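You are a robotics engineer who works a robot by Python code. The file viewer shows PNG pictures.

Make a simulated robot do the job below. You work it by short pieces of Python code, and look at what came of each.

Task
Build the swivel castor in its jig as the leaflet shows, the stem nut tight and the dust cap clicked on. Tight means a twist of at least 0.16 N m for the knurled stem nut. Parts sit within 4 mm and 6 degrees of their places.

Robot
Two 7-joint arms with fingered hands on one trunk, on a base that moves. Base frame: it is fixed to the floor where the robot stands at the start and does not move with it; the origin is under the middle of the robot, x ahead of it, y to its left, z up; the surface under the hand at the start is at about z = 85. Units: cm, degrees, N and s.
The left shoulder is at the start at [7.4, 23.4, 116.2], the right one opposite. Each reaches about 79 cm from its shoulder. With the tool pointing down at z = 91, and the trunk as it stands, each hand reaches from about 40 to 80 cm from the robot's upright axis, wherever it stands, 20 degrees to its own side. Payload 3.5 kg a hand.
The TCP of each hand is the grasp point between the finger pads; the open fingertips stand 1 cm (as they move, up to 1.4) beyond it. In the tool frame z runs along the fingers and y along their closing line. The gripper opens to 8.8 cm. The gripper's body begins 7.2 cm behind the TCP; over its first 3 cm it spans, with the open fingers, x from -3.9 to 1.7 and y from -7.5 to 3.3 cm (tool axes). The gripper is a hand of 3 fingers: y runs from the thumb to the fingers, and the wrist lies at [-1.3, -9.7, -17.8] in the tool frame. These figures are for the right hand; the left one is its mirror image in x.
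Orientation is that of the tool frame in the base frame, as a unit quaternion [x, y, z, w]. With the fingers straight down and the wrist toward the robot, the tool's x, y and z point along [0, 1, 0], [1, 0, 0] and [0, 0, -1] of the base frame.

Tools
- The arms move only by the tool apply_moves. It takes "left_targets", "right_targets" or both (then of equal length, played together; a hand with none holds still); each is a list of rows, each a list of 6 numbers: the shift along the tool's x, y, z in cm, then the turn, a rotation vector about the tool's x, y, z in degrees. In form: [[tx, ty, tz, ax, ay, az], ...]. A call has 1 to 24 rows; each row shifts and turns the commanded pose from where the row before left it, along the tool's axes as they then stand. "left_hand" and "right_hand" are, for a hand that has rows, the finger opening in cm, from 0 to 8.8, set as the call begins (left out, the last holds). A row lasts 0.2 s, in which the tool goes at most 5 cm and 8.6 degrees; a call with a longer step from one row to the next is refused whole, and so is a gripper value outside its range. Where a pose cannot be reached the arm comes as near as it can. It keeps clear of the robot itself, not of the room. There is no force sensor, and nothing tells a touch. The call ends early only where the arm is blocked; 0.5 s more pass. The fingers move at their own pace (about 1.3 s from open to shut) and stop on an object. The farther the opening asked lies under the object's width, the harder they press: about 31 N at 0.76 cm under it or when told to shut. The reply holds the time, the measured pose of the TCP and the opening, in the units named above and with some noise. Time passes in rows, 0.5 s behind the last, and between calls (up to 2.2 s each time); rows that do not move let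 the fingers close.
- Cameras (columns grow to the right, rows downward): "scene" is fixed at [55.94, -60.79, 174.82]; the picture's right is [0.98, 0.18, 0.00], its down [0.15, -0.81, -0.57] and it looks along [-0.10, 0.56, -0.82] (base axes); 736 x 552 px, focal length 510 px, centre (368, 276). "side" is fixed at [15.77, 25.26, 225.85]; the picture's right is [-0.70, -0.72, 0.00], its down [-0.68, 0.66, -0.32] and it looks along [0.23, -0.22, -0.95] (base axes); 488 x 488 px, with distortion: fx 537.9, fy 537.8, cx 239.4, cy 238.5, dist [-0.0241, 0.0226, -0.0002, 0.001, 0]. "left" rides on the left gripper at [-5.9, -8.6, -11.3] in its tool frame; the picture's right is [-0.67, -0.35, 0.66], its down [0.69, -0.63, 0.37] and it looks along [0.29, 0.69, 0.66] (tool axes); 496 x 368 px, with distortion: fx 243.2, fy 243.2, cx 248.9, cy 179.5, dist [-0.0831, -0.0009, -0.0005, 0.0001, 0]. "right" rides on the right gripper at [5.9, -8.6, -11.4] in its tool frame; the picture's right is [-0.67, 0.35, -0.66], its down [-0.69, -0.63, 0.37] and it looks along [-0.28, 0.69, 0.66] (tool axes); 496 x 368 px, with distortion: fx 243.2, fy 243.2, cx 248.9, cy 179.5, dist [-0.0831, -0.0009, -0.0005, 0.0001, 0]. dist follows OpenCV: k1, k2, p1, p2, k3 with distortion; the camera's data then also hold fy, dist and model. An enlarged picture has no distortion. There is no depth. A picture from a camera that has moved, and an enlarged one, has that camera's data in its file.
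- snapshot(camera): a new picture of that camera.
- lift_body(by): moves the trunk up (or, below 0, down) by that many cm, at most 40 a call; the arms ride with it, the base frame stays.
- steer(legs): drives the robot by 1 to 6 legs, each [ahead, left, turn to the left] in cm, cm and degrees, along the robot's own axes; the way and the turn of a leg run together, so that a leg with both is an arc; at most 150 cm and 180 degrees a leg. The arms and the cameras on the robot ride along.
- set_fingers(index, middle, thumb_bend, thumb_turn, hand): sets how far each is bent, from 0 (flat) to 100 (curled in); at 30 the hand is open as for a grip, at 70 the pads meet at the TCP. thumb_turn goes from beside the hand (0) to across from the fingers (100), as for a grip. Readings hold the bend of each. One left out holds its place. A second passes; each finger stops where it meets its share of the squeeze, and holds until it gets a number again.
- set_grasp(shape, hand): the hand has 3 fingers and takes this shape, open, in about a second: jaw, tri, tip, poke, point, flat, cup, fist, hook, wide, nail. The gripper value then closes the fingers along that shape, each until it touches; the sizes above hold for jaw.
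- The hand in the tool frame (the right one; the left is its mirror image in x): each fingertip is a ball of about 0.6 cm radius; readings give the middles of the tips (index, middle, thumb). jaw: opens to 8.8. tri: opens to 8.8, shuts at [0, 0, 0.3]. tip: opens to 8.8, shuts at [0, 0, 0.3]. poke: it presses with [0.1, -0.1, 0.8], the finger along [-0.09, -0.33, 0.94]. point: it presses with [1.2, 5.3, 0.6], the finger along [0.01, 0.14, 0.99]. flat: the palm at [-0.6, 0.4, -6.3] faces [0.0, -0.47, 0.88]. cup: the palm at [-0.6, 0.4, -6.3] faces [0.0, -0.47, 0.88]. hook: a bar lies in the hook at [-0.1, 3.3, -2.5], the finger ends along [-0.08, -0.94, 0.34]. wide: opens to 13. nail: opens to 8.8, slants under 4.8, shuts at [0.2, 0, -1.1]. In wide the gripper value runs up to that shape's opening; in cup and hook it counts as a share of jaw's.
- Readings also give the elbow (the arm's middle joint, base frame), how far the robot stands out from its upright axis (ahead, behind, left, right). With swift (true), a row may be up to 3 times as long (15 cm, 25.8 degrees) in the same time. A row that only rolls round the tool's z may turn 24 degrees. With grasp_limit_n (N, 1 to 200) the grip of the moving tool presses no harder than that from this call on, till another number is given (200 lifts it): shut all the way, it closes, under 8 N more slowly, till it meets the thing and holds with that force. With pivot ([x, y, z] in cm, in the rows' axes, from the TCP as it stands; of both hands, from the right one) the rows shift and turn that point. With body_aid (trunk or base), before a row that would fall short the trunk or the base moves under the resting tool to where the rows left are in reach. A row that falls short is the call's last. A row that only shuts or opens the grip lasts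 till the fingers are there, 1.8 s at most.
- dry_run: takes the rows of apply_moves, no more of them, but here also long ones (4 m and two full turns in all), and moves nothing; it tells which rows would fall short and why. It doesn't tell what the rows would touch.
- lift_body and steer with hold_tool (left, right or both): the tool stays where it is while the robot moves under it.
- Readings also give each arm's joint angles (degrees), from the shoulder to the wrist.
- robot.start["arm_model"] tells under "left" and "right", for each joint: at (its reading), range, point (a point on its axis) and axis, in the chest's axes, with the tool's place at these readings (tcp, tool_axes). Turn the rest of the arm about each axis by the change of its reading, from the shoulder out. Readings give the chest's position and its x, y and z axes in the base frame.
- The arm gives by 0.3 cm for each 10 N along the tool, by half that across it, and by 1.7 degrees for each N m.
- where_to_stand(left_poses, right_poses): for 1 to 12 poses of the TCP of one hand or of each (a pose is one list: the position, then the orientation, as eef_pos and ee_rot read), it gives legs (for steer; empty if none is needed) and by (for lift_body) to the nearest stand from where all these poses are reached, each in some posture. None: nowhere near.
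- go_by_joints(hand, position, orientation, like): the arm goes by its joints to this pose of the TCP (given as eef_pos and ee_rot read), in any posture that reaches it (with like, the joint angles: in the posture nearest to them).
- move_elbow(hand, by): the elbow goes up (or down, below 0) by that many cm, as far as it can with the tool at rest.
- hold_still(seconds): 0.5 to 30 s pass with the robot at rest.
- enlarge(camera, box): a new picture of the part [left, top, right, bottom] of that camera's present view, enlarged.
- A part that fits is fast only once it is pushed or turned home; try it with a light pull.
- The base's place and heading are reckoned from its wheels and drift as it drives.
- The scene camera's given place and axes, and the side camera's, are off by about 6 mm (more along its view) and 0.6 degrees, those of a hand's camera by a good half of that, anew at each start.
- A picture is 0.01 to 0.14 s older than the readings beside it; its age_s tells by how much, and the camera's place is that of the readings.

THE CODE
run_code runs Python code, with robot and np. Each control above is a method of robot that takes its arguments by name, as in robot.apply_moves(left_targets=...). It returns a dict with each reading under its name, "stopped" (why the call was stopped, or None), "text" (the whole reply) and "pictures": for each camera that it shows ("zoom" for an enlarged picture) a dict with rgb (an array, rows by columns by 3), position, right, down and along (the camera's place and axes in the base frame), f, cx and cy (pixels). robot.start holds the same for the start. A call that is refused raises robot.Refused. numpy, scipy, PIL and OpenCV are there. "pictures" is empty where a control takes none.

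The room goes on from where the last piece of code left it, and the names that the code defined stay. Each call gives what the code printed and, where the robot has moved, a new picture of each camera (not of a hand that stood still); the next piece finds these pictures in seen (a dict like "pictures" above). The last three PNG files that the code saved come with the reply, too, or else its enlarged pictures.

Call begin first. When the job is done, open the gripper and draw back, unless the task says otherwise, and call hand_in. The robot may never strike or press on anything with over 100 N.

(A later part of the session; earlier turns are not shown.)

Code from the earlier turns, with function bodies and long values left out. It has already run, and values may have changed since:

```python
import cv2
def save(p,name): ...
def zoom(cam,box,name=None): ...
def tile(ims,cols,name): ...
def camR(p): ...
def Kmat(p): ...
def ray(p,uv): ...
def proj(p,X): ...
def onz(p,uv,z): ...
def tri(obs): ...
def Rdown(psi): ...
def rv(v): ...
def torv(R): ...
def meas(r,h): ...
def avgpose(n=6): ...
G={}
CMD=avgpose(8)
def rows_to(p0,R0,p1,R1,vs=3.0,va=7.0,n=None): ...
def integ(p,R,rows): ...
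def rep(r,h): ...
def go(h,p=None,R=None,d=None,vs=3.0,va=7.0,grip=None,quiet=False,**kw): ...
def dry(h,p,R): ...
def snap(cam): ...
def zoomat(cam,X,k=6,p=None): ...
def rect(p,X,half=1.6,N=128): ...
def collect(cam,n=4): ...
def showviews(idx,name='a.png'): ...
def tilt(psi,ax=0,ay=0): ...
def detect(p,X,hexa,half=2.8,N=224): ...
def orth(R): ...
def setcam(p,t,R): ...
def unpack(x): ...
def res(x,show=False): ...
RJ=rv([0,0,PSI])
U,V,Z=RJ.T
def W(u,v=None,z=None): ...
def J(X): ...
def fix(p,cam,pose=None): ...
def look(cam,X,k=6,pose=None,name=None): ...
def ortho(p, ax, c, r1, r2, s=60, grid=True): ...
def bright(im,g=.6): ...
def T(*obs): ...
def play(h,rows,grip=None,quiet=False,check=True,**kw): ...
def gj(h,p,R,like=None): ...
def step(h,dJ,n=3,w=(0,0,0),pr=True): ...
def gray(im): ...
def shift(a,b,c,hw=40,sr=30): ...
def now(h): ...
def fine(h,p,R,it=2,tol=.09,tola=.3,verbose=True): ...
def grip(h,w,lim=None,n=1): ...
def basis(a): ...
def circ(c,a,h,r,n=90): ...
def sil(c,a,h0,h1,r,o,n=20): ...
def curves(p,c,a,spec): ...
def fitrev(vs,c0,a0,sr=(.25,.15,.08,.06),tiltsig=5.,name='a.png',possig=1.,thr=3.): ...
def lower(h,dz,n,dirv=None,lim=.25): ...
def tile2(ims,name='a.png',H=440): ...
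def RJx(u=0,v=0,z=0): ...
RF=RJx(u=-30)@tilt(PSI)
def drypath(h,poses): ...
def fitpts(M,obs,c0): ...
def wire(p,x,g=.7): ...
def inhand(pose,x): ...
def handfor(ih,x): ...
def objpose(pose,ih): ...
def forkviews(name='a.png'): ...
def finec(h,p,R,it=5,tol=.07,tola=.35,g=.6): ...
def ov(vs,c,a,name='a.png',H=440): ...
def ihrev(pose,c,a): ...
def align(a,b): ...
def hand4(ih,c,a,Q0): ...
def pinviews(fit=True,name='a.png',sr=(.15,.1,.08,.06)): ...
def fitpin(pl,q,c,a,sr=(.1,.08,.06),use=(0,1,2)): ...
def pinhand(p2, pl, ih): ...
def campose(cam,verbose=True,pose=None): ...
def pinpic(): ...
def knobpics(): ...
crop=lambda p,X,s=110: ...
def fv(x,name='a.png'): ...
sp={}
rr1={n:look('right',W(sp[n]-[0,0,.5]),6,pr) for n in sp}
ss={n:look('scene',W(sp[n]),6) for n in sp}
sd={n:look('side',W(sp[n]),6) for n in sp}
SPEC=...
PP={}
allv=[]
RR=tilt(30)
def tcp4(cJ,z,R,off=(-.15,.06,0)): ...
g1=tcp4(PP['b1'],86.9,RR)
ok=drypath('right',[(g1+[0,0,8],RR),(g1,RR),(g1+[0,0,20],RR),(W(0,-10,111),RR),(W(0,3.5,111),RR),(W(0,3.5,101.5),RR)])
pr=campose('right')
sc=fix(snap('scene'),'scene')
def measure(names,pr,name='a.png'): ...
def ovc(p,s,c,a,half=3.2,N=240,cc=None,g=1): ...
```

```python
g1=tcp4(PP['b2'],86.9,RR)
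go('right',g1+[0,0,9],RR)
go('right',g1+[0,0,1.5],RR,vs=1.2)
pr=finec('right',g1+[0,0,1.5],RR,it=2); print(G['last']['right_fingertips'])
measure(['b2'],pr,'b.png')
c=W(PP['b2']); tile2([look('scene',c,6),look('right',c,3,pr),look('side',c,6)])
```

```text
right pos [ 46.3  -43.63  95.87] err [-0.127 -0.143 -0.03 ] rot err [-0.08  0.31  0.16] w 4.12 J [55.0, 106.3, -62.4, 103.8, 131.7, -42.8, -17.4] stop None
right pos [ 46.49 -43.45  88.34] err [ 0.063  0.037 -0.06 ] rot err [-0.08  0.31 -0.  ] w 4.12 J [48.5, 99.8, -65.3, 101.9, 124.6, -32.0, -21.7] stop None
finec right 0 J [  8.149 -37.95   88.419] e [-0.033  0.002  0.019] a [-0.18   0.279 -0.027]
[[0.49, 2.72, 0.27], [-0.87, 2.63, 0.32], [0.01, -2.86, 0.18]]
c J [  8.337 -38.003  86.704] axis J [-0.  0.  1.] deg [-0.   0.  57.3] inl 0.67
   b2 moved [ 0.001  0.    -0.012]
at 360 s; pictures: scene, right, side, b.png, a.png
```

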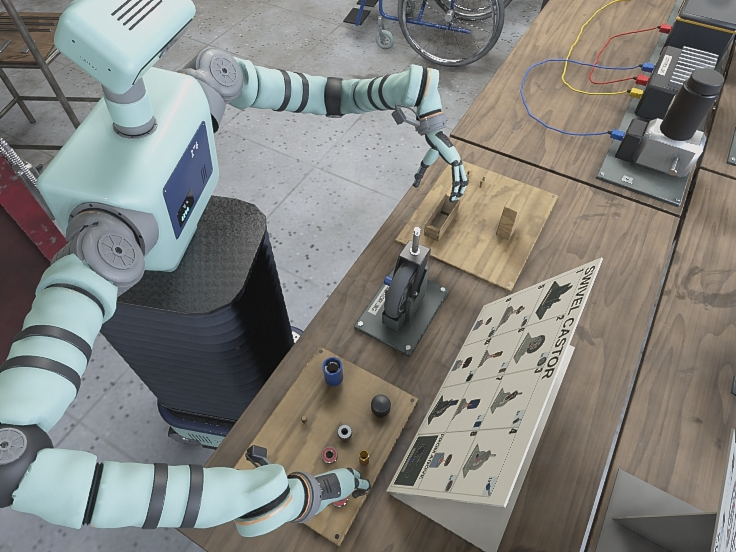

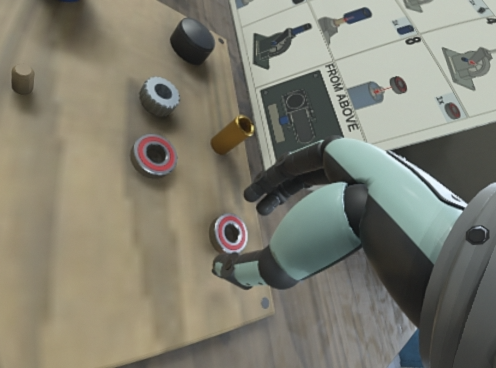

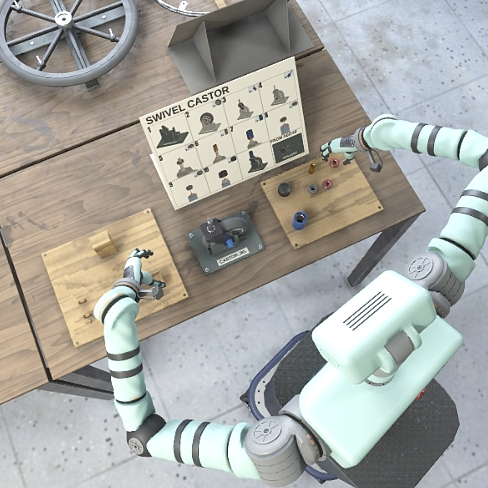

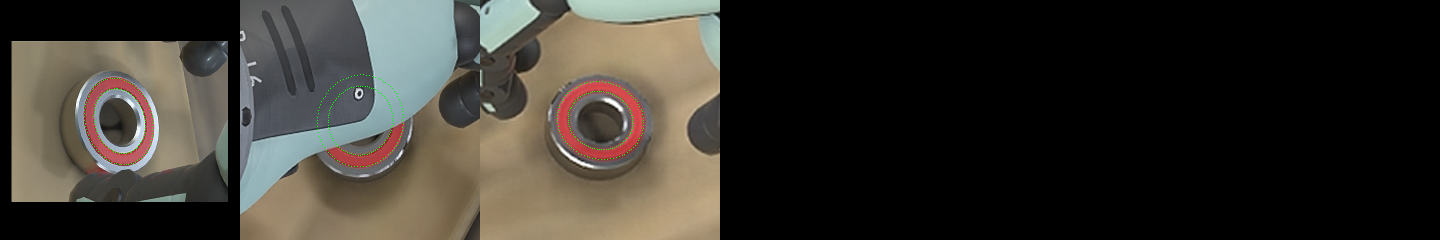

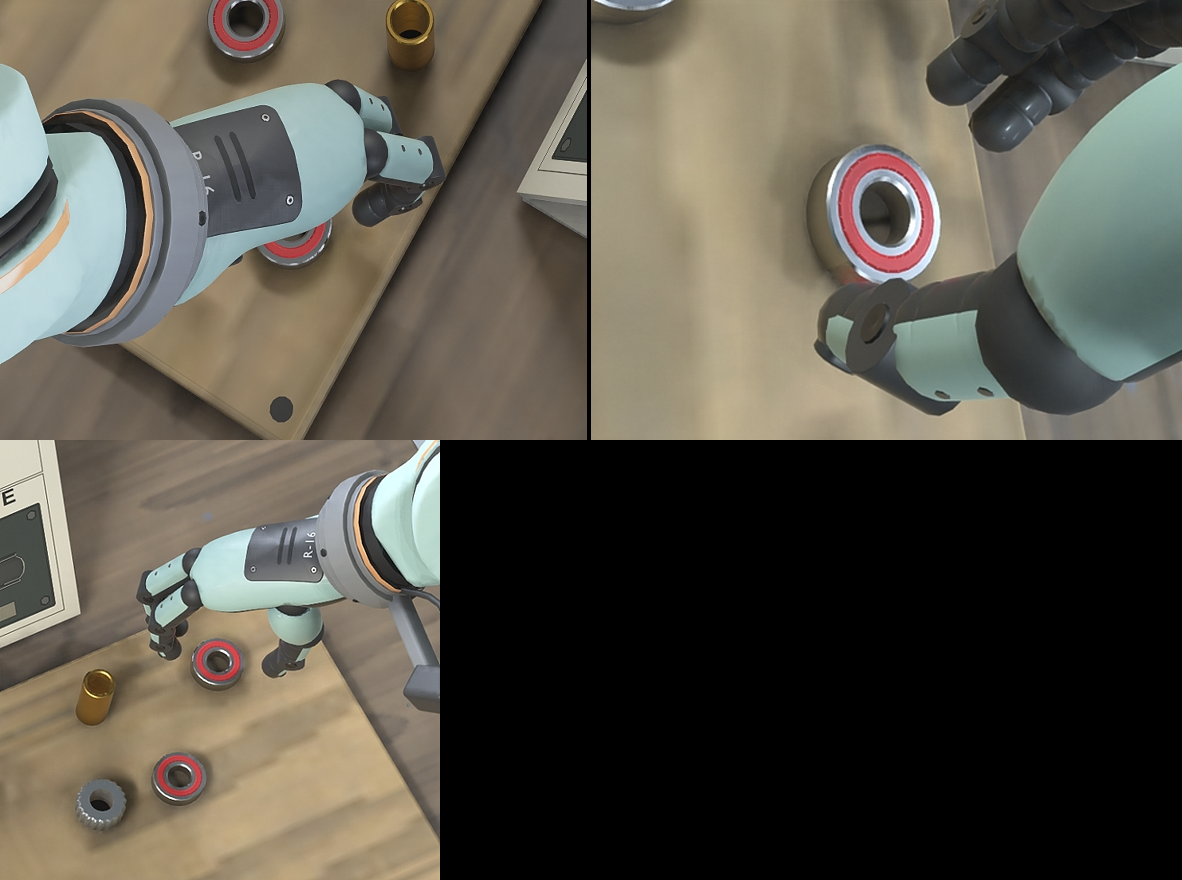

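```python
go('right',d=-Z*1.2,vs=.6)
r=lower('right',.15,3,lim=.2)
pr=campose('right'); print(J(pr[0]))
grip('right',0,6)
pr=campose('right'); c=W(PP['b2']); i1=look('right',c,4,pr)
go('right',d=Z*2.4,vs=.8)
pr=campose('right'); print(J(pr[0]),G['last']['right_fingertips'],G['last']['right_gripper_width']); c=c+Z*2.4
tile2([i1,look('right',c,4,pr),look('scene',c,6),look('side',c,6)])
```

```text
right pos [ 46.35 -43.59  87.16] err [-0.077 -0.103 -0.04 ] rot err [-0.08  0.31 -0.  ] w 4.12 J [50.3, 98.9, -68.9, 101.2, 124.6, -29.9, -23.5] stop None
0.15 lag 0.02 J [  8.309 -37.941  87.02 ] rot [0. 0. 0.] w 4.12
0.30 lag 0.12 J [  8.293 -37.926  86.97 ] rot [ 0.09 -0.13  0.  ] w 4.12
0.45 lag 0.22 J [  8.191 -38.026  86.92 ] rot [ 0.18 -0.27 -0.  ] w 4.21
campose right ['rFL', 'rFR'] [-0.002  0.059  0.048  0.044 -0.019  0.005] res 0.005406379766794113
[  8.184 -37.955  86.968]
grip 2.01 [[0.44, 1.58, 0.43], [-0.92, 1.44, 0.37], [-0.02, -2.19, 0.38]] [61.0, 62.0, 59.0, 100.0] J [  8.271 -37.806  86.99 ] None
campose right ['rFL', 'rFR'] [-0.132 -0.005  0.056  0.044 -0.017  0.021] res 0.009231514066454718
right pos [ 46.57 -43.61  89.07] err [ 0.143 -0.123 -0.08 ] rot err [-0.08  0.31 -0.1 ] w 1.94 J [51.4, 100.7, -67.6, 102.2, 125.7, -32.5, -21.9] stop None
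campose right ['rFL', 'rFR'] [-0.111  0.132  0.001  0.032 -0.     0.05 ] res 0.007290475396470819
[  8.194 -37.917  89.071] [[0.54, 1.4, 0.28], [-0.92, 1.38, 0.4], [-0.05, -2.05, 0.29]] 1.94
at 366 s; pictures: scene, right, side, a.png
```

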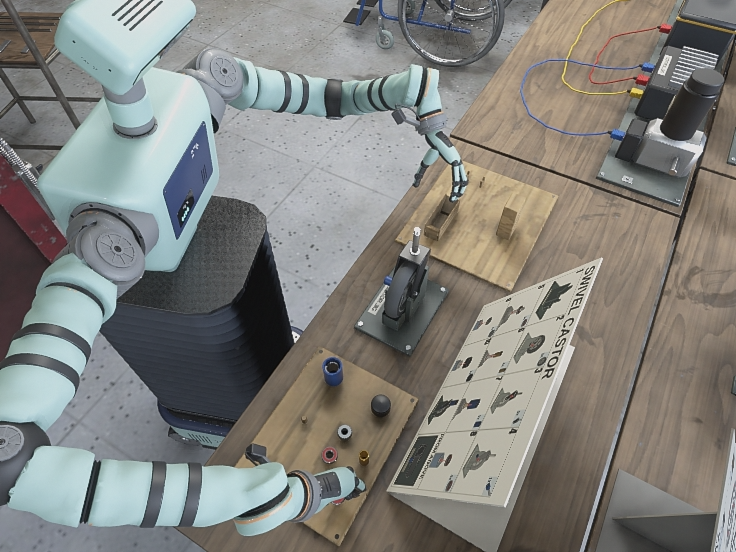

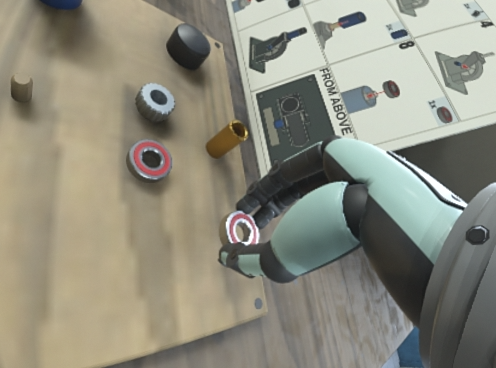

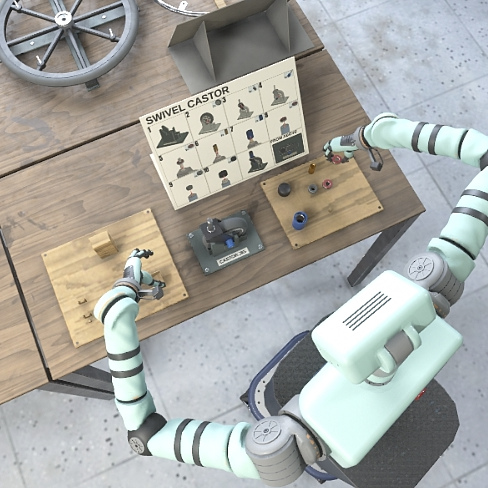

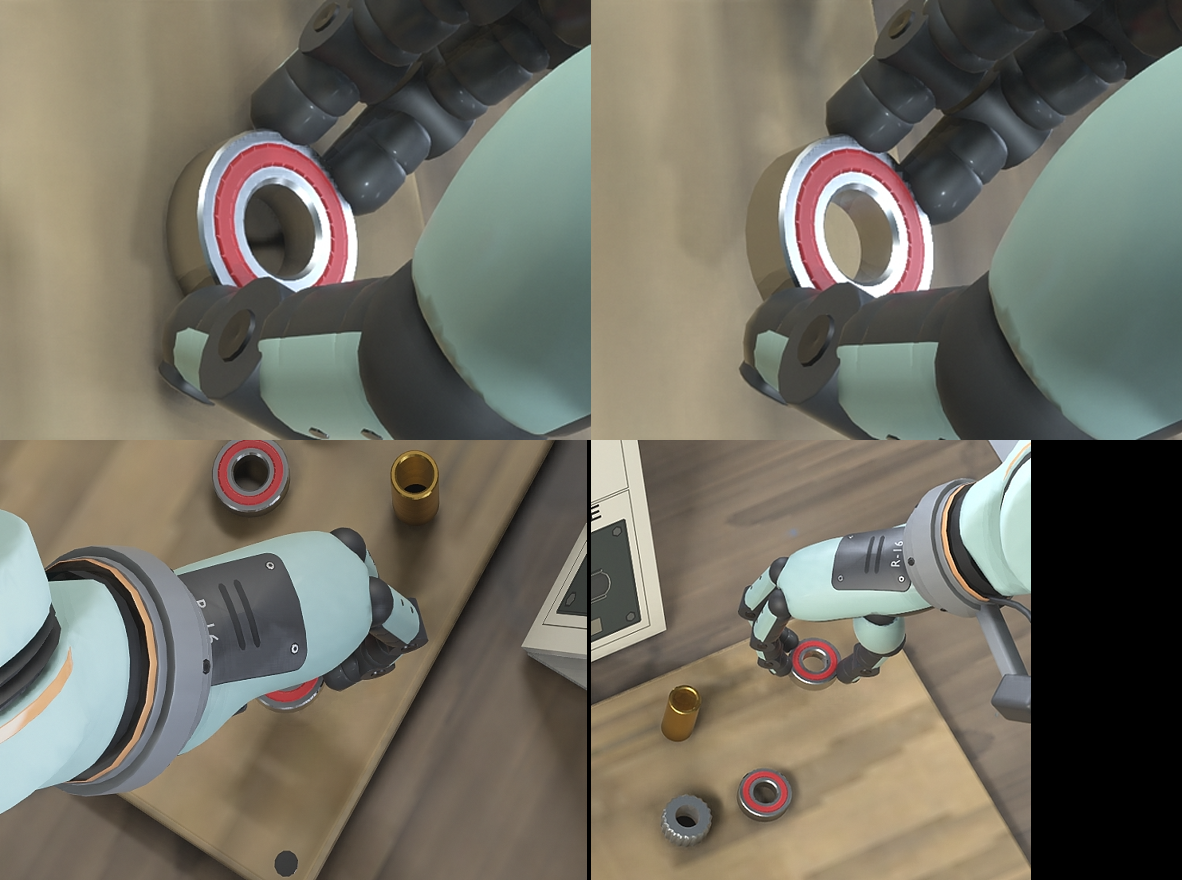

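```python
def held(ih,spec,cams=('right','scene','side'),sr=(.2,.12,.08,.05),name='a.png',half=3.2,tiltsig=10,dz=0,kr=4,h='right',g=.8):
    pr=campose(h,False); c=pr[0]+pr[1]@ih[0]; a=pr[1]@ih[1]; vs_=[]
    for cam in cams:
        if cam==h: p=look(cam,c+a*dz,kr,pr)
        elif cam in('left','right'): p=look(cam,c+a*dz,5,campose(cam,False))
        else: p=look(cam,c+a*dz,6)
        vs_.append((p,spec[cam] if isinstance(spec,dict) else spec))
    c,a=fitrev(vs_,c,a,sr=sr,tiltsig=tiltsig,name=None); ih2=ihrev(pr,c,a); print('   in hand',ih2[0],np.degrees(ih2[1]).round(1),'t',G['last']['time'])
    if name: tile([ovc(p,s,c,a,half,370,c+a*dz,g) for p,s in vs_],min(4,len(vs_)),name)
    G['vs']=vs_
    return pr,c,a,ih2
ihB=(np.array([-.1,-.15,.25]),np.array([0,0,-1.]))
pr,c,a,ihB=held(ihB,SPEC['b'],('right','side'))
go('right',d=Z*2,vs=1,quiet=True);go('right',d=-Z*1.5,vs=1,quiet=True);robot.hold_still(seconds=4)
pr,c,a,ihB=held(ihB,SPEC['b'],('right','side'))
```

```text
c J [  8.168 -38.168  88.785] axis J [ 0.021 -0.004  1.   ] deg [ 1.2 -0.2 57.3] inl 0.66
   in hand [-0.144 -0.219  0.29 ] [ -0.9   0.3 -57.3] t 366.7
c J [  8.179 -38.266  89.387] axis J [ 0.013 -0.014  1.   ] deg [ 0.8 -0.8 57.3] inl 0.67
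   in hand [-0.133 -0.257  0.279] [ -1.   -0.4 -57.3] t 372.9
at 373 s; pictures: scene, right, side, a.png
```

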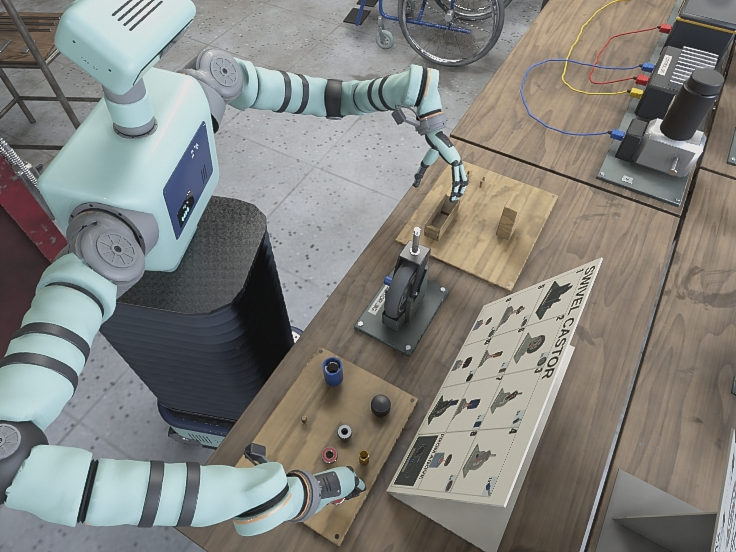

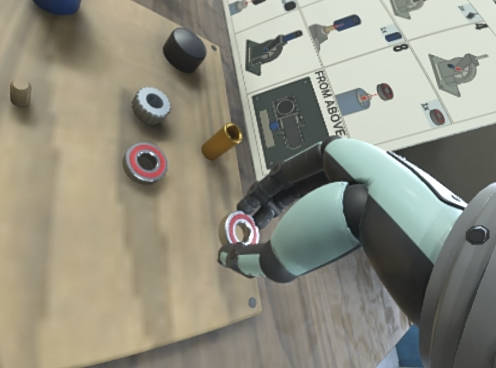

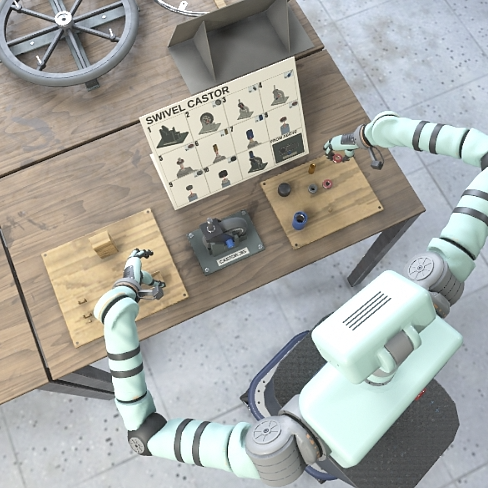

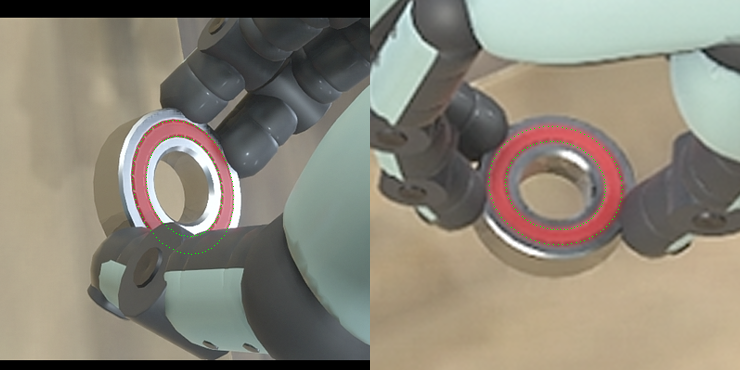

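```python
STEM=[('s',-5.8,-1.6,.6),('c',0,.48)]
def fitstem(c0,a0=Z,spec=STEM,cams=('left','scene','side'),name='b.png'):
    vs_=[(look(cam,c0-Z*3,6 if cam in('scene','side') else 3.5,campose(cam,False) if cam in('left','right') else None),spec) for cam in cams]
    c,a=fitrev(vs_,c0,a0,sr=(.2,.12,.08,.05),tiltsig=2,name=None)
    tile([ovc(p,s,c,a,4.5,400,c-Z*2.5,.8) for p,s in vs_],3,name); return c,a
ST,SA=fitstem(W(0,3.58,106.68))
go('right',d=Z*8,vs=1.5)
go('right',W(4,-25,110),RR,vs=2)
go('right',*hand4(ihB,ST+Z*3.0,SA,RR),vs=2)
pr,c,a,ihB=held(ihB,SPEC['b'],('right','scene','left','side'))
```

```text
c J [ -0.049   3.637 106.658] axis J [0.    0.006 1.   ] deg [ 0.   0.4 57.3] inl 0.73
right pos [ 46.47 -43.6   97.79] err [ 0.043 -0.113  0.14 ] rot err [-0.14  0.21 -0.1 ] w 1.97 J [56.6, 107.6, -61.4, 104.2, 132.7, -45.6, -15.6] stop None
right pos [ 46.87 -29.74 109.83] err [ 0.004  0.144 -0.17 ] rot err [-0.14  0.21 -0.1 ] w 1.97 J [81.6, 99.6, -55.9, 116.4, 122.8, -70.7, 30.4] stop None
right pos [ 53.03  -1.32 110.16] err [ 0.145 -0.008  0.23 ] rot err [-0.21  0.15 -0.16] w 1.89 J [104.3, 47.8, -67.6, 99.0, 103.3, -87.1, 72.6] stop None
c J [  0.117   3.713 109.735] axis J [-0.037 -0.016  0.999] deg [-2.1 -0.9 57.2] inl 0.69
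   in hand [-0.17  -0.248  0.374] [ -0.5  -3.1 -57.2] t 382.5
at 382 s; pictures: scene, right, side, b.png, a.png
```

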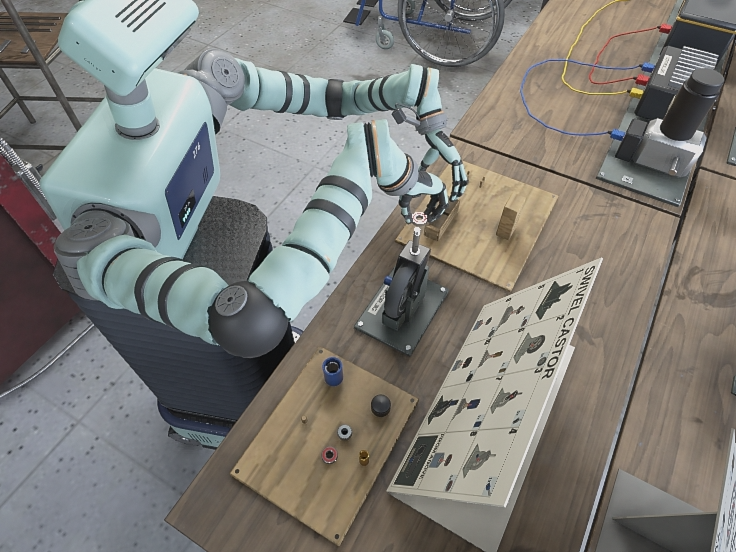

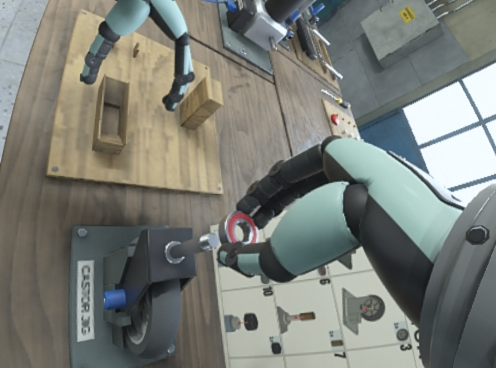

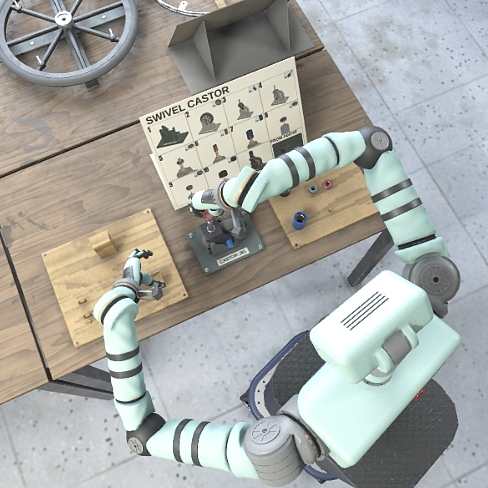

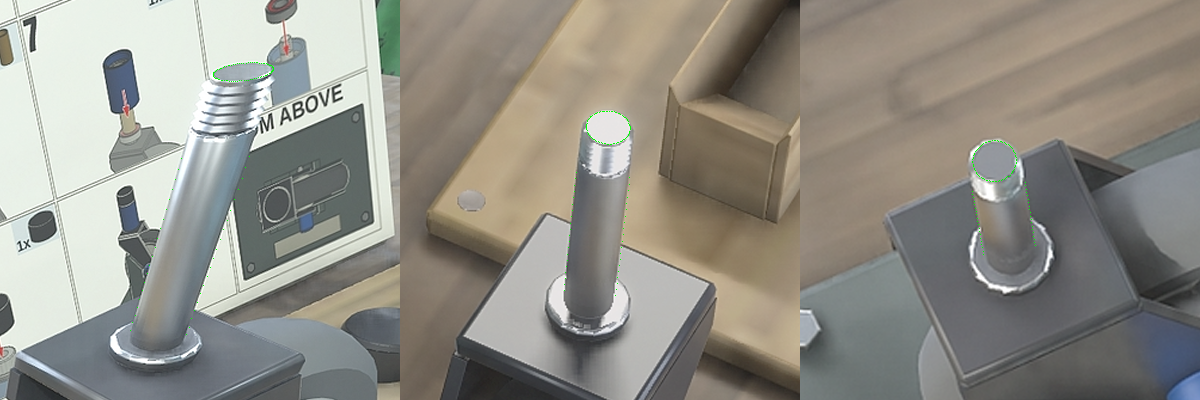

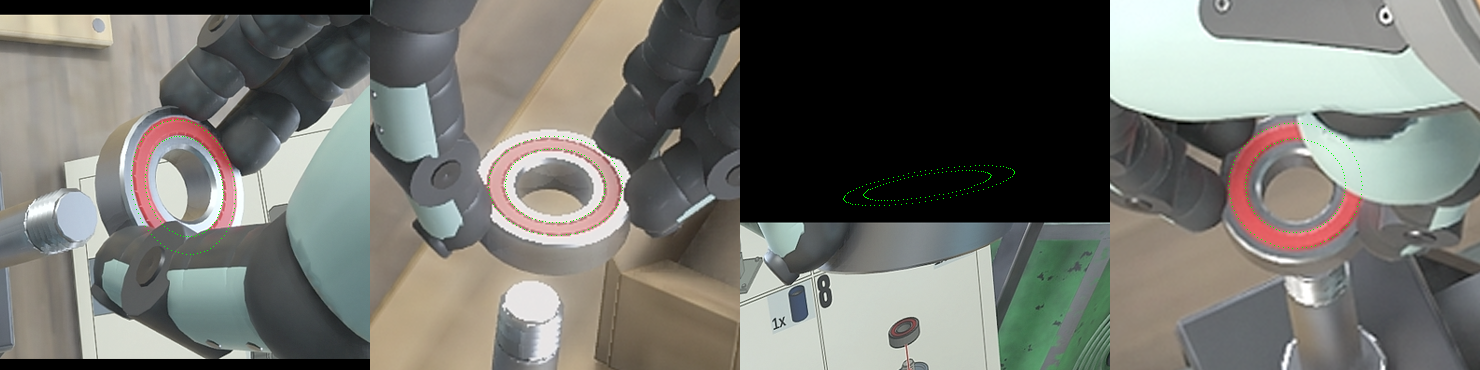

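```python
go('left',d=Z*5+V*1)
def servo(ih,spec,cams,ctgt,atgt,Rref,hb=0,it=5,tol=.06,gain=.7,**kw):
    # hb: distance from the fitted reference point down to the part's lower mouth
    for i in range(it+1):
        pr,c,a,ih=held(ih,spec,cams,**kw)
        e=(ctgt-hb*atgt)-(c-hb*a); ang=np.degrees(np.arccos(min(1,a@atgt))); eJ=e@RJ
        print('   mouth err',-eJ,'ang',round(ang,2))
        if (np.linalg.norm(eJ[:2])<tol and abs(eJ[2])<.2 and ang<1.3) or i==it: break
        CMD['right']=pr; p1,Q1=hand4(ih,ctgt,atgt,pr[1]); g=1 if np.linalg.norm(p1-pr[0])>.4 else gain
        go('right',pr[0]+g*(p1-pr[0]),rv(g*torv(Q1@pr[1].T))@pr[1],vs=.7,va=2,quiet=True,check=False)
    return pr,c,a,ih
pr,c,a,ihB=servo(ihB,SPEC['b'],('right','scene','side'),ST+SA*1.15,SA,RR,hb=.8)
```

```text
left pos [ 55.13  16.12 105.54] err [0.254 0.005 0.04 ] rot err [-0.37  0.43  0.34] w 7.25 J [56.4, 49.1, -14.5, 99.0, 107.4, -97.0, 62.7] stop None
c J [  0.105   3.717 109.756] axis J [-0.037 -0.007  0.999] deg [-2.1 -0.4 57.3] inl 0.69
   in hand [-0.141 -0.25   0.366] [ -0.1  -2.7 -57.2] t 384.3
   mouth err [0.183 0.083 1.949] ang 2.26
c J [ -0.118   3.691 107.779] axis J [0.029 0.031 0.999] deg [ 1.6  1.8 57.2] inl 0.81
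   in hand [-0.123 -0.227  0.314] [ -0.4  -0.4 -57.3] t 385.8
   mouth err [-0.092  0.027 -0.028] ang 2.18
c J [ -0.093   3.713 107.741] axis J [0.011 0.013 1.   ] deg [ 0.6  0.7 57.3] inl 0.75
   in hand [-0.11  -0.223  0.301] [ -0.4  -0.3 -57.3] t 386.8
   mouth err [-0.053  0.063 -0.067] ang 0.74
c J [ -0.045   3.657 107.757] axis J [0.004 0.011 1.   ] deg [ 0.2  0.6 57.3] inl 0.82
   in hand [-0.159 -0.227  0.309] [ -0.3  -0.3 -57.3] t 387.8
   mouth err [ 0.     0.009 -0.05 ] ang 0.33
at 388 s; pictures: scene, right, left, side, a.png
```

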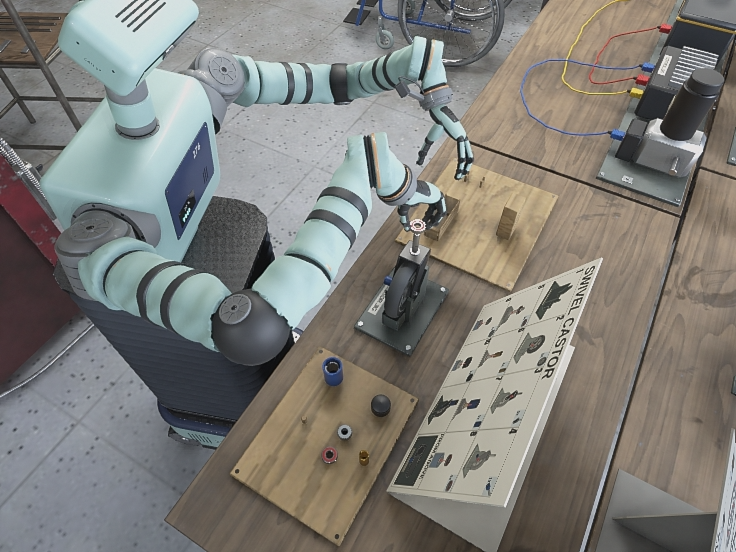

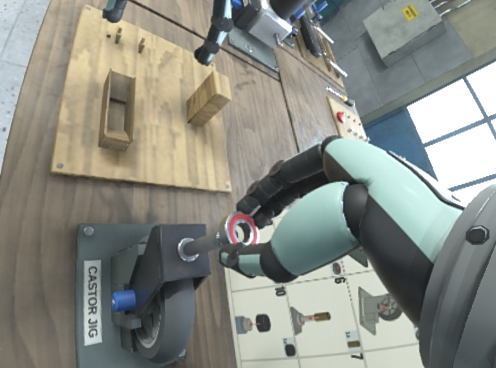

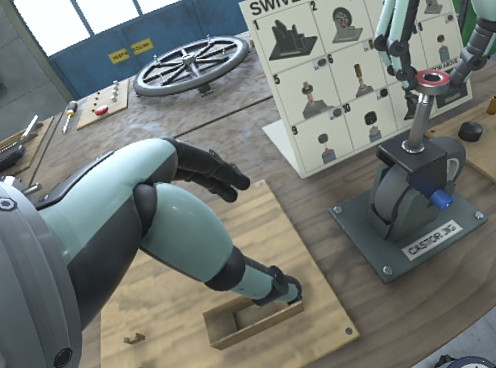

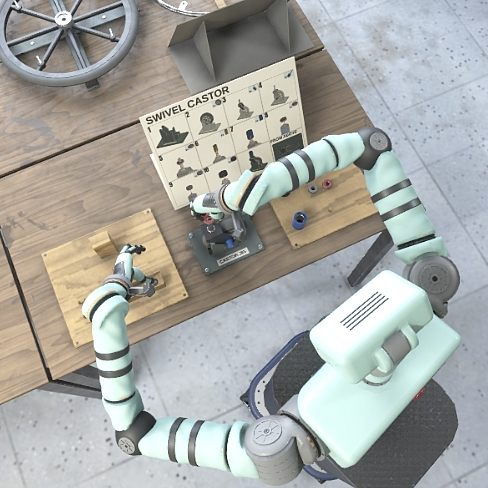

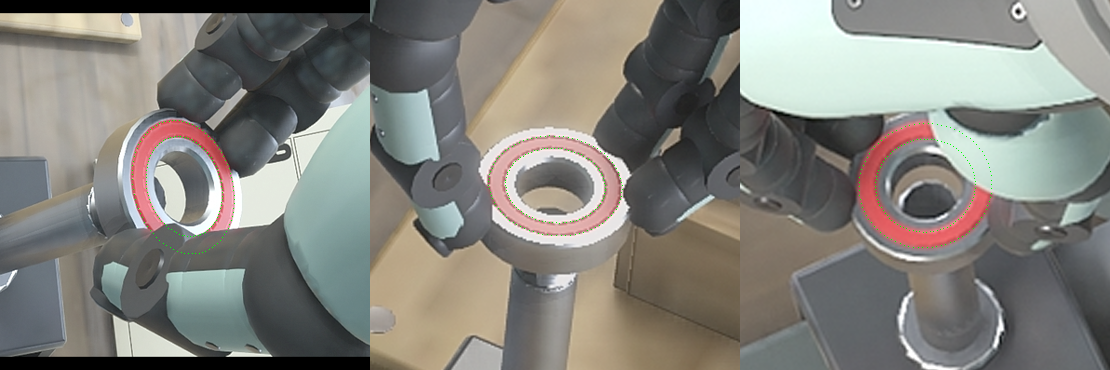

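```python
r=lower('right',.3,4,dirv=-SA,lim=.25)
pr,c,a,ihB=held(ihB,SPEC['b'],('right','scene','side','left'))
```

```text
0.30 lag 0.07 J [ -0.14    3.862 107.79 ] rot [-0.   -0.   -0.16] w 1.92
0.60 lag 0.19 J [ -0.019   3.852 107.61 ] rot [ 0.11 -0.02  0.  ] w 1.92
0.90 lag 0.07 J [ -0.016   3.843 107.19 ] rot [ 0.11 -0.02  0.  ] w 1.92
1.20 lag 0.12 J [  0.012   3.884 106.94 ] rot [ 0.11 -0.02  0.  ] w 1.92
c J [ -0.064   3.606 106.609] axis J [0.001 0.021 1.   ] deg [ 0.1  1.2 57.3] inl 0.84
   in hand [-0.127 -0.225  0.296] [  0.3   0.1 -57.3] t 391.7
at 392 s; pictures: scene, right, side, a.png
```

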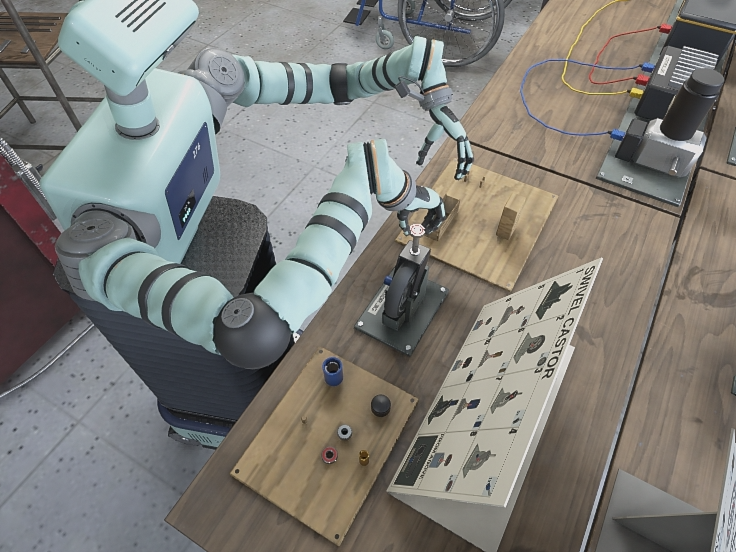

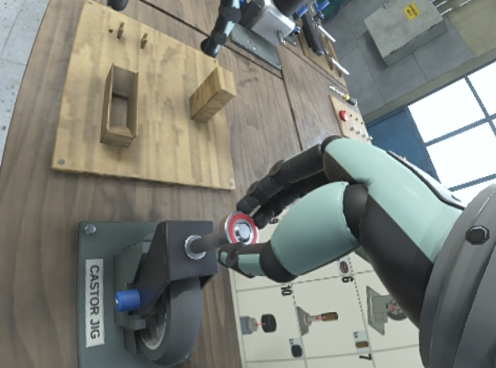

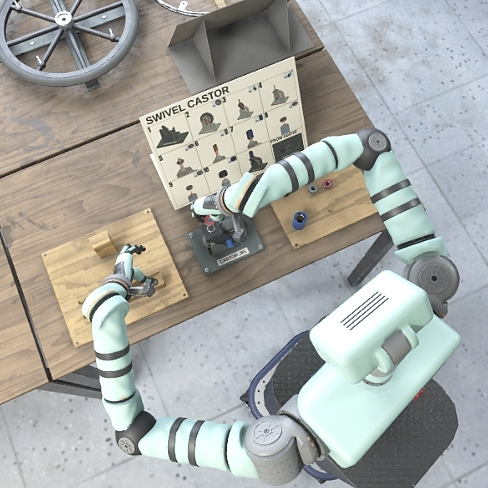

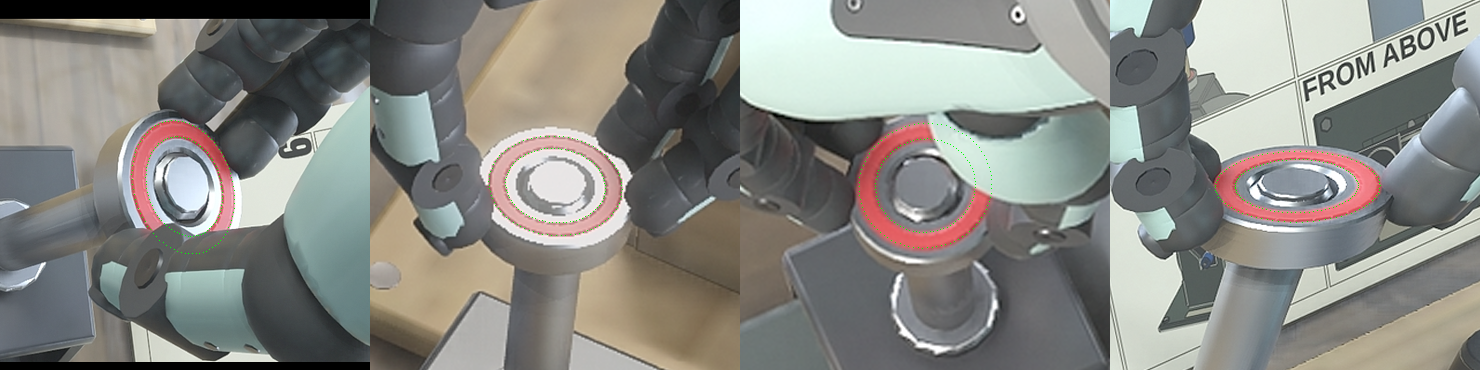

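```python
r=lower('right',.55,8,dirv=-SA,lim=.35)
pr=campose('right',False); plL=campose('left',False); c=ST-Z*2.5
tile2([look('left',c,3,plL),look('scene',c,6),look('right',ST-Z*3.5,3,pr)])
```

```text
0.55 lag -0.09 J [ -0.025   3.808 106.28 ] rot [0. 0. 0.] w 1.92
1.10 lag -0.00 J [  0.019   3.834 105.82 ] rot [0. 0. 0.] w 1.92
1.65 lag -0.27 J [  0.019   3.685 105.   ] rot [0. 0. 0.] w 1.92
2.20 lag -0.14 J [ -0.105   3.853 104.58 ] rot [0. 0. 0.] w 1.92
2.75 lag 0.02 J [ -0.009   3.824 104.19 ] rot [0. 0. 0.] w 1.92
3.30 lag -0.03 J [  0.053   3.74  103.59 ] rot [0. 0. 0.] w 1.92
3.85 lag -0.13 J [  0.006   3.84  102.94 ] rot [0. 0. 0.] w 1.92
4.40 lag 0.05 J [ -0.034   3.804 102.57 ] rot [0. 0. 0.] w 1.86
at 398 s; pictures: scene, right, side, a.png
```

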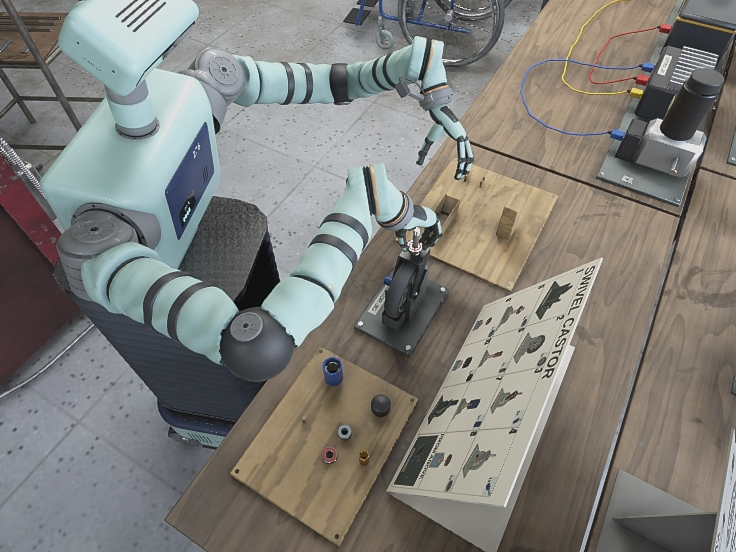

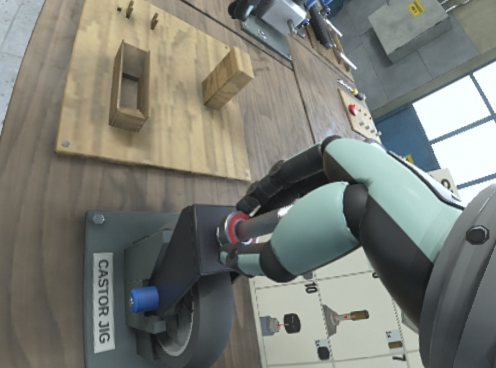

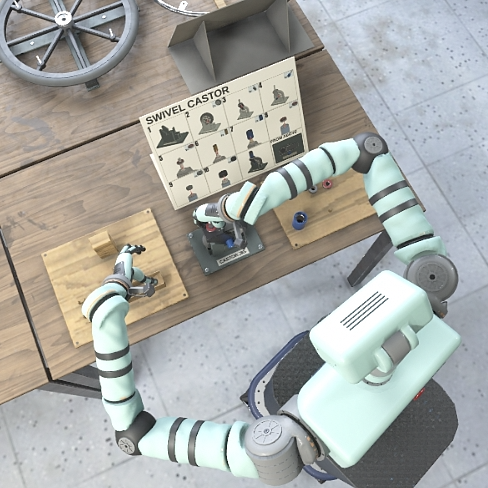

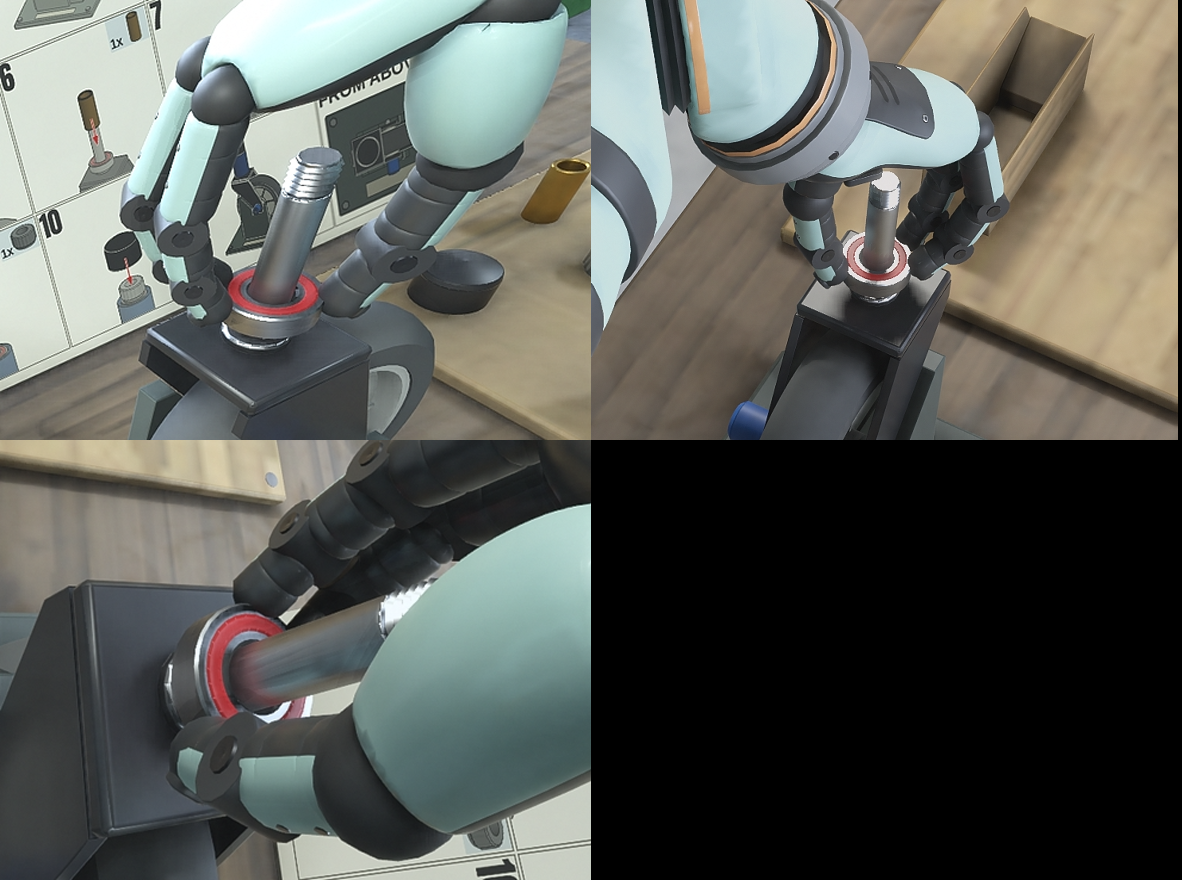

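```python
r=lower('right',.3,3,dirv=-SA,lim=.25)
grip('right',4.2)
go('right',d=SA*10,vs=1.5)
def stackview(z,name='a.png',k=4):
    c=W(J(ST)[0],J(ST)[1],z); pr=campose('right',False); plL=campose('left',False)
    v=[look('left',c,k,plL),look('scene',c,6),look('right',c,3,pr),look('side',c,6)]
    tile2(v,name); return v
v=stackview(103)
c,a=fitrev([(p,SPEC['b']) for p in v[:3]],ST-SA*5.4,SA,name=None)
```

```text
0.30 lag -0.06 J [ -0.209   3.731 102.2  ] rot [0. 0. 0.] w 1.86
0.60 lag -0.06 J [  0.153   3.669 101.9  ] rot [ 0.02  0.11 -0.  ] w 1.86
0.90 lag -0.01 J [ -0.057   3.69  101.65 ] rot [ 0.11 -0.02 -0.  ] w 1.91
grip 4.16 [[0.45, 2.63, 0.42], [-1.02, 2.67, 0.32], [0.02, -2.82, 0.25]] [51.0, 51.0, 51.0, 100.0] J [ -0.034   3.656 101.7  ] None
right pos [ 52.86  -1.29 111.61] err [-0.015  0.011  0.025] rot err [0.03 0.04 0.04] w 4.16 J [105.6, 48.4, -66.9, 98.2, 105.9, -87.8, 72.0] stop None
c J [  0.075   3.574 101.137] axis J [-0.08  -0.052  0.995] deg [-4.6 -3.  57. ] inl 0.59
at 404 s; pictures: scene, right, side, a.png
```

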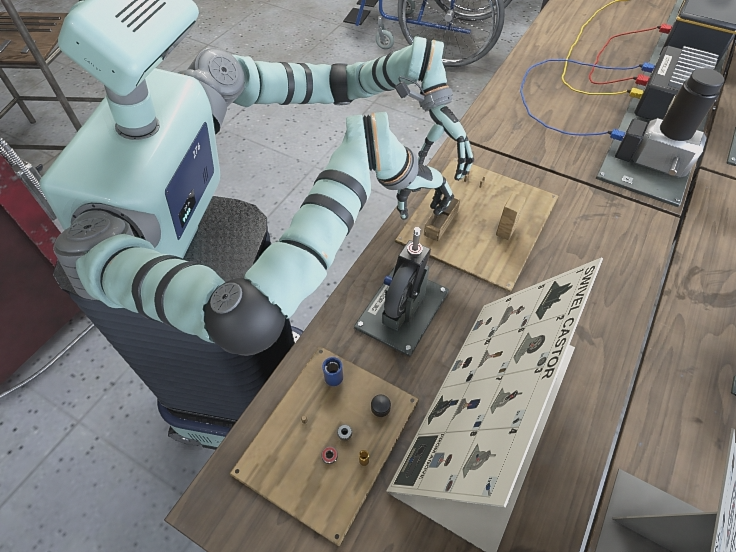

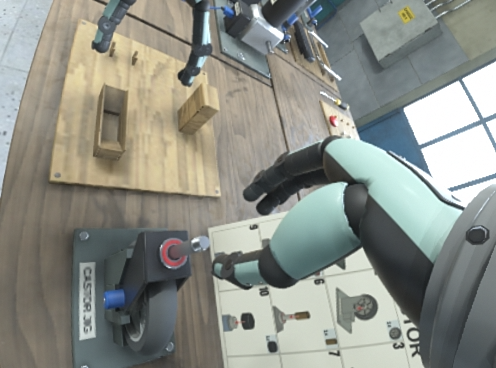

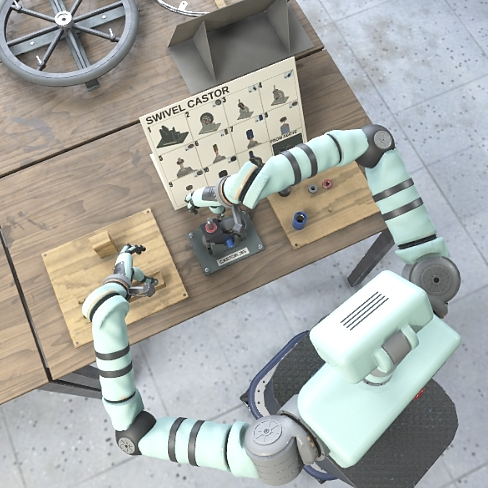

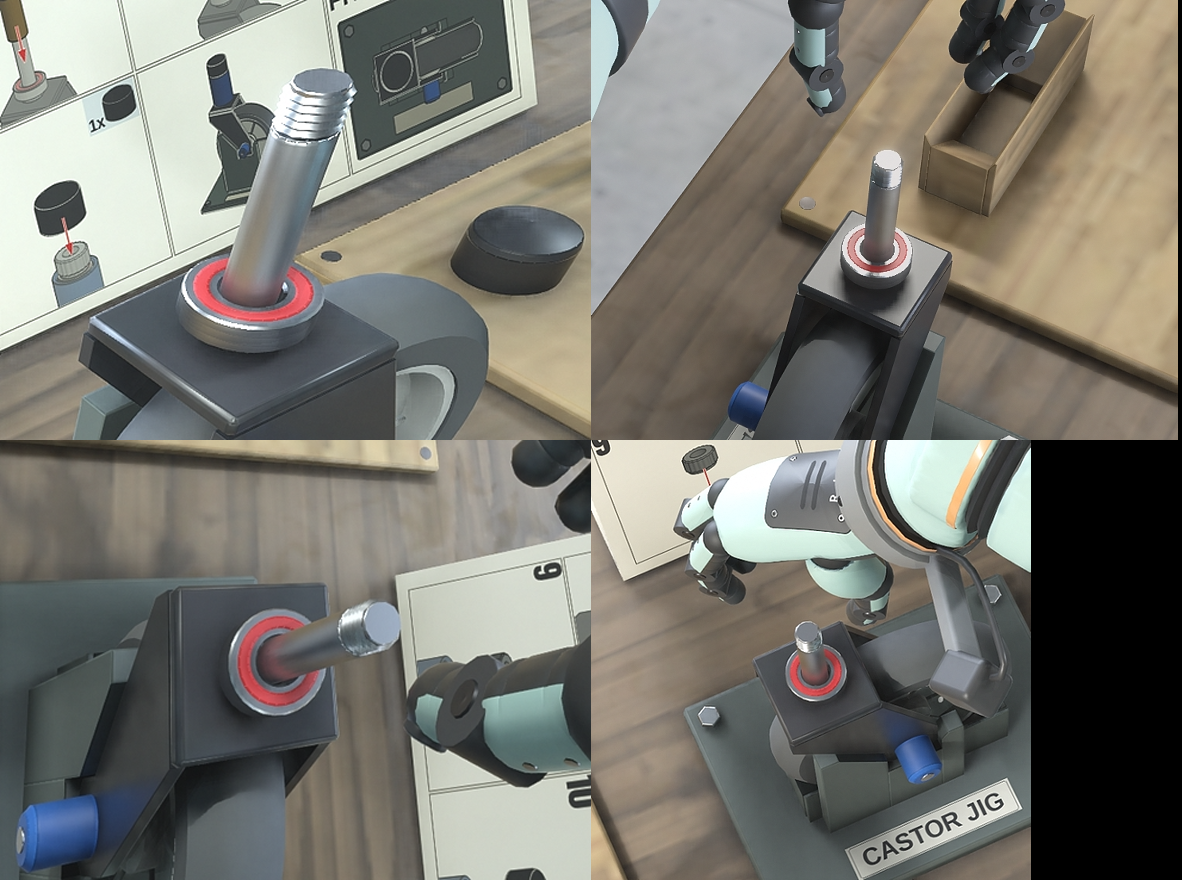

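```python
c,a=fitrev([(p,SPEC['b']) for p in v],W(-.05,3.6,101.2),SA,name=None,sr=(.1,.08,.05),tiltsig=2)
tile([ovc(p,SPEC['b'],c,a,2.5,330) for p in v],4,'c.png')
go('right',W(3,-22,108),RR,grip=3.4)
g1=tcp4(PP['spacer'],88.45,RR,off=(-.17,0,0))
go('right',g1+Z*8,RR)
go('right',g1+Z*2.2,RR,vs=1.2)
pr=finec('right',g1+Z*2.2,RR,it=3); print(G['last']['right_fingertips'])
SPEC['spacer']=[('c',0,.8,'far'),('s',-3.0,-.2,.82)]
measure(['spacer'],pr,'b.png')
```

```text
c J [  0.055   3.541 101.15 ] axis J [-0.063 -0.016  0.998] deg [-3.6 -0.9 57.2] inl 0.56
right pos [ 46.87 -26.89 108.04] err [-0.068 -0.168  0.04 ] rot err [ 0.06  0.1  -0.  ] w 3.45 J [79.9, 95.8, -54.9, 119.9, 116.3, -69.7, 37.6] stop None
right pos [ 49.41 -37.01  96.48] err [ 0.037 -0.226  0.03 ] rot err [ 0.06  0.1  -0.  ] w 3.45 J [60.3, 98.3, -59.2, 108.0, 114.5, -47.6, 6.2] stop None
right pos [ 49.35 -36.87  90.71] err [-0.023 -0.086  0.06 ] rot err [ 0.16  0.04 -0.  ] w 3.45 J [54.5, 94.3, -61.5, 106.9, 105.9, -39.4, 5.2] stop None
finec right 3 J [  8.723 -30.625  90.641] e [ 0.032  0.022 -0.009] a [0.044 0.122 0.056]
[[0.43, 2.25, 0.36], [-0.94, 2.31, 0.27], [-0.03, -2.25, 0.2]]
c J [  8.799 -30.744  89.008] axis J [-0.  0.  1.] deg [-0.   0.  57.3] inl 0.45
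   spacer moved [-0.022  0.014 -0.066]
at 414 s; pictures: scene, right, side, c.png, b.png
```

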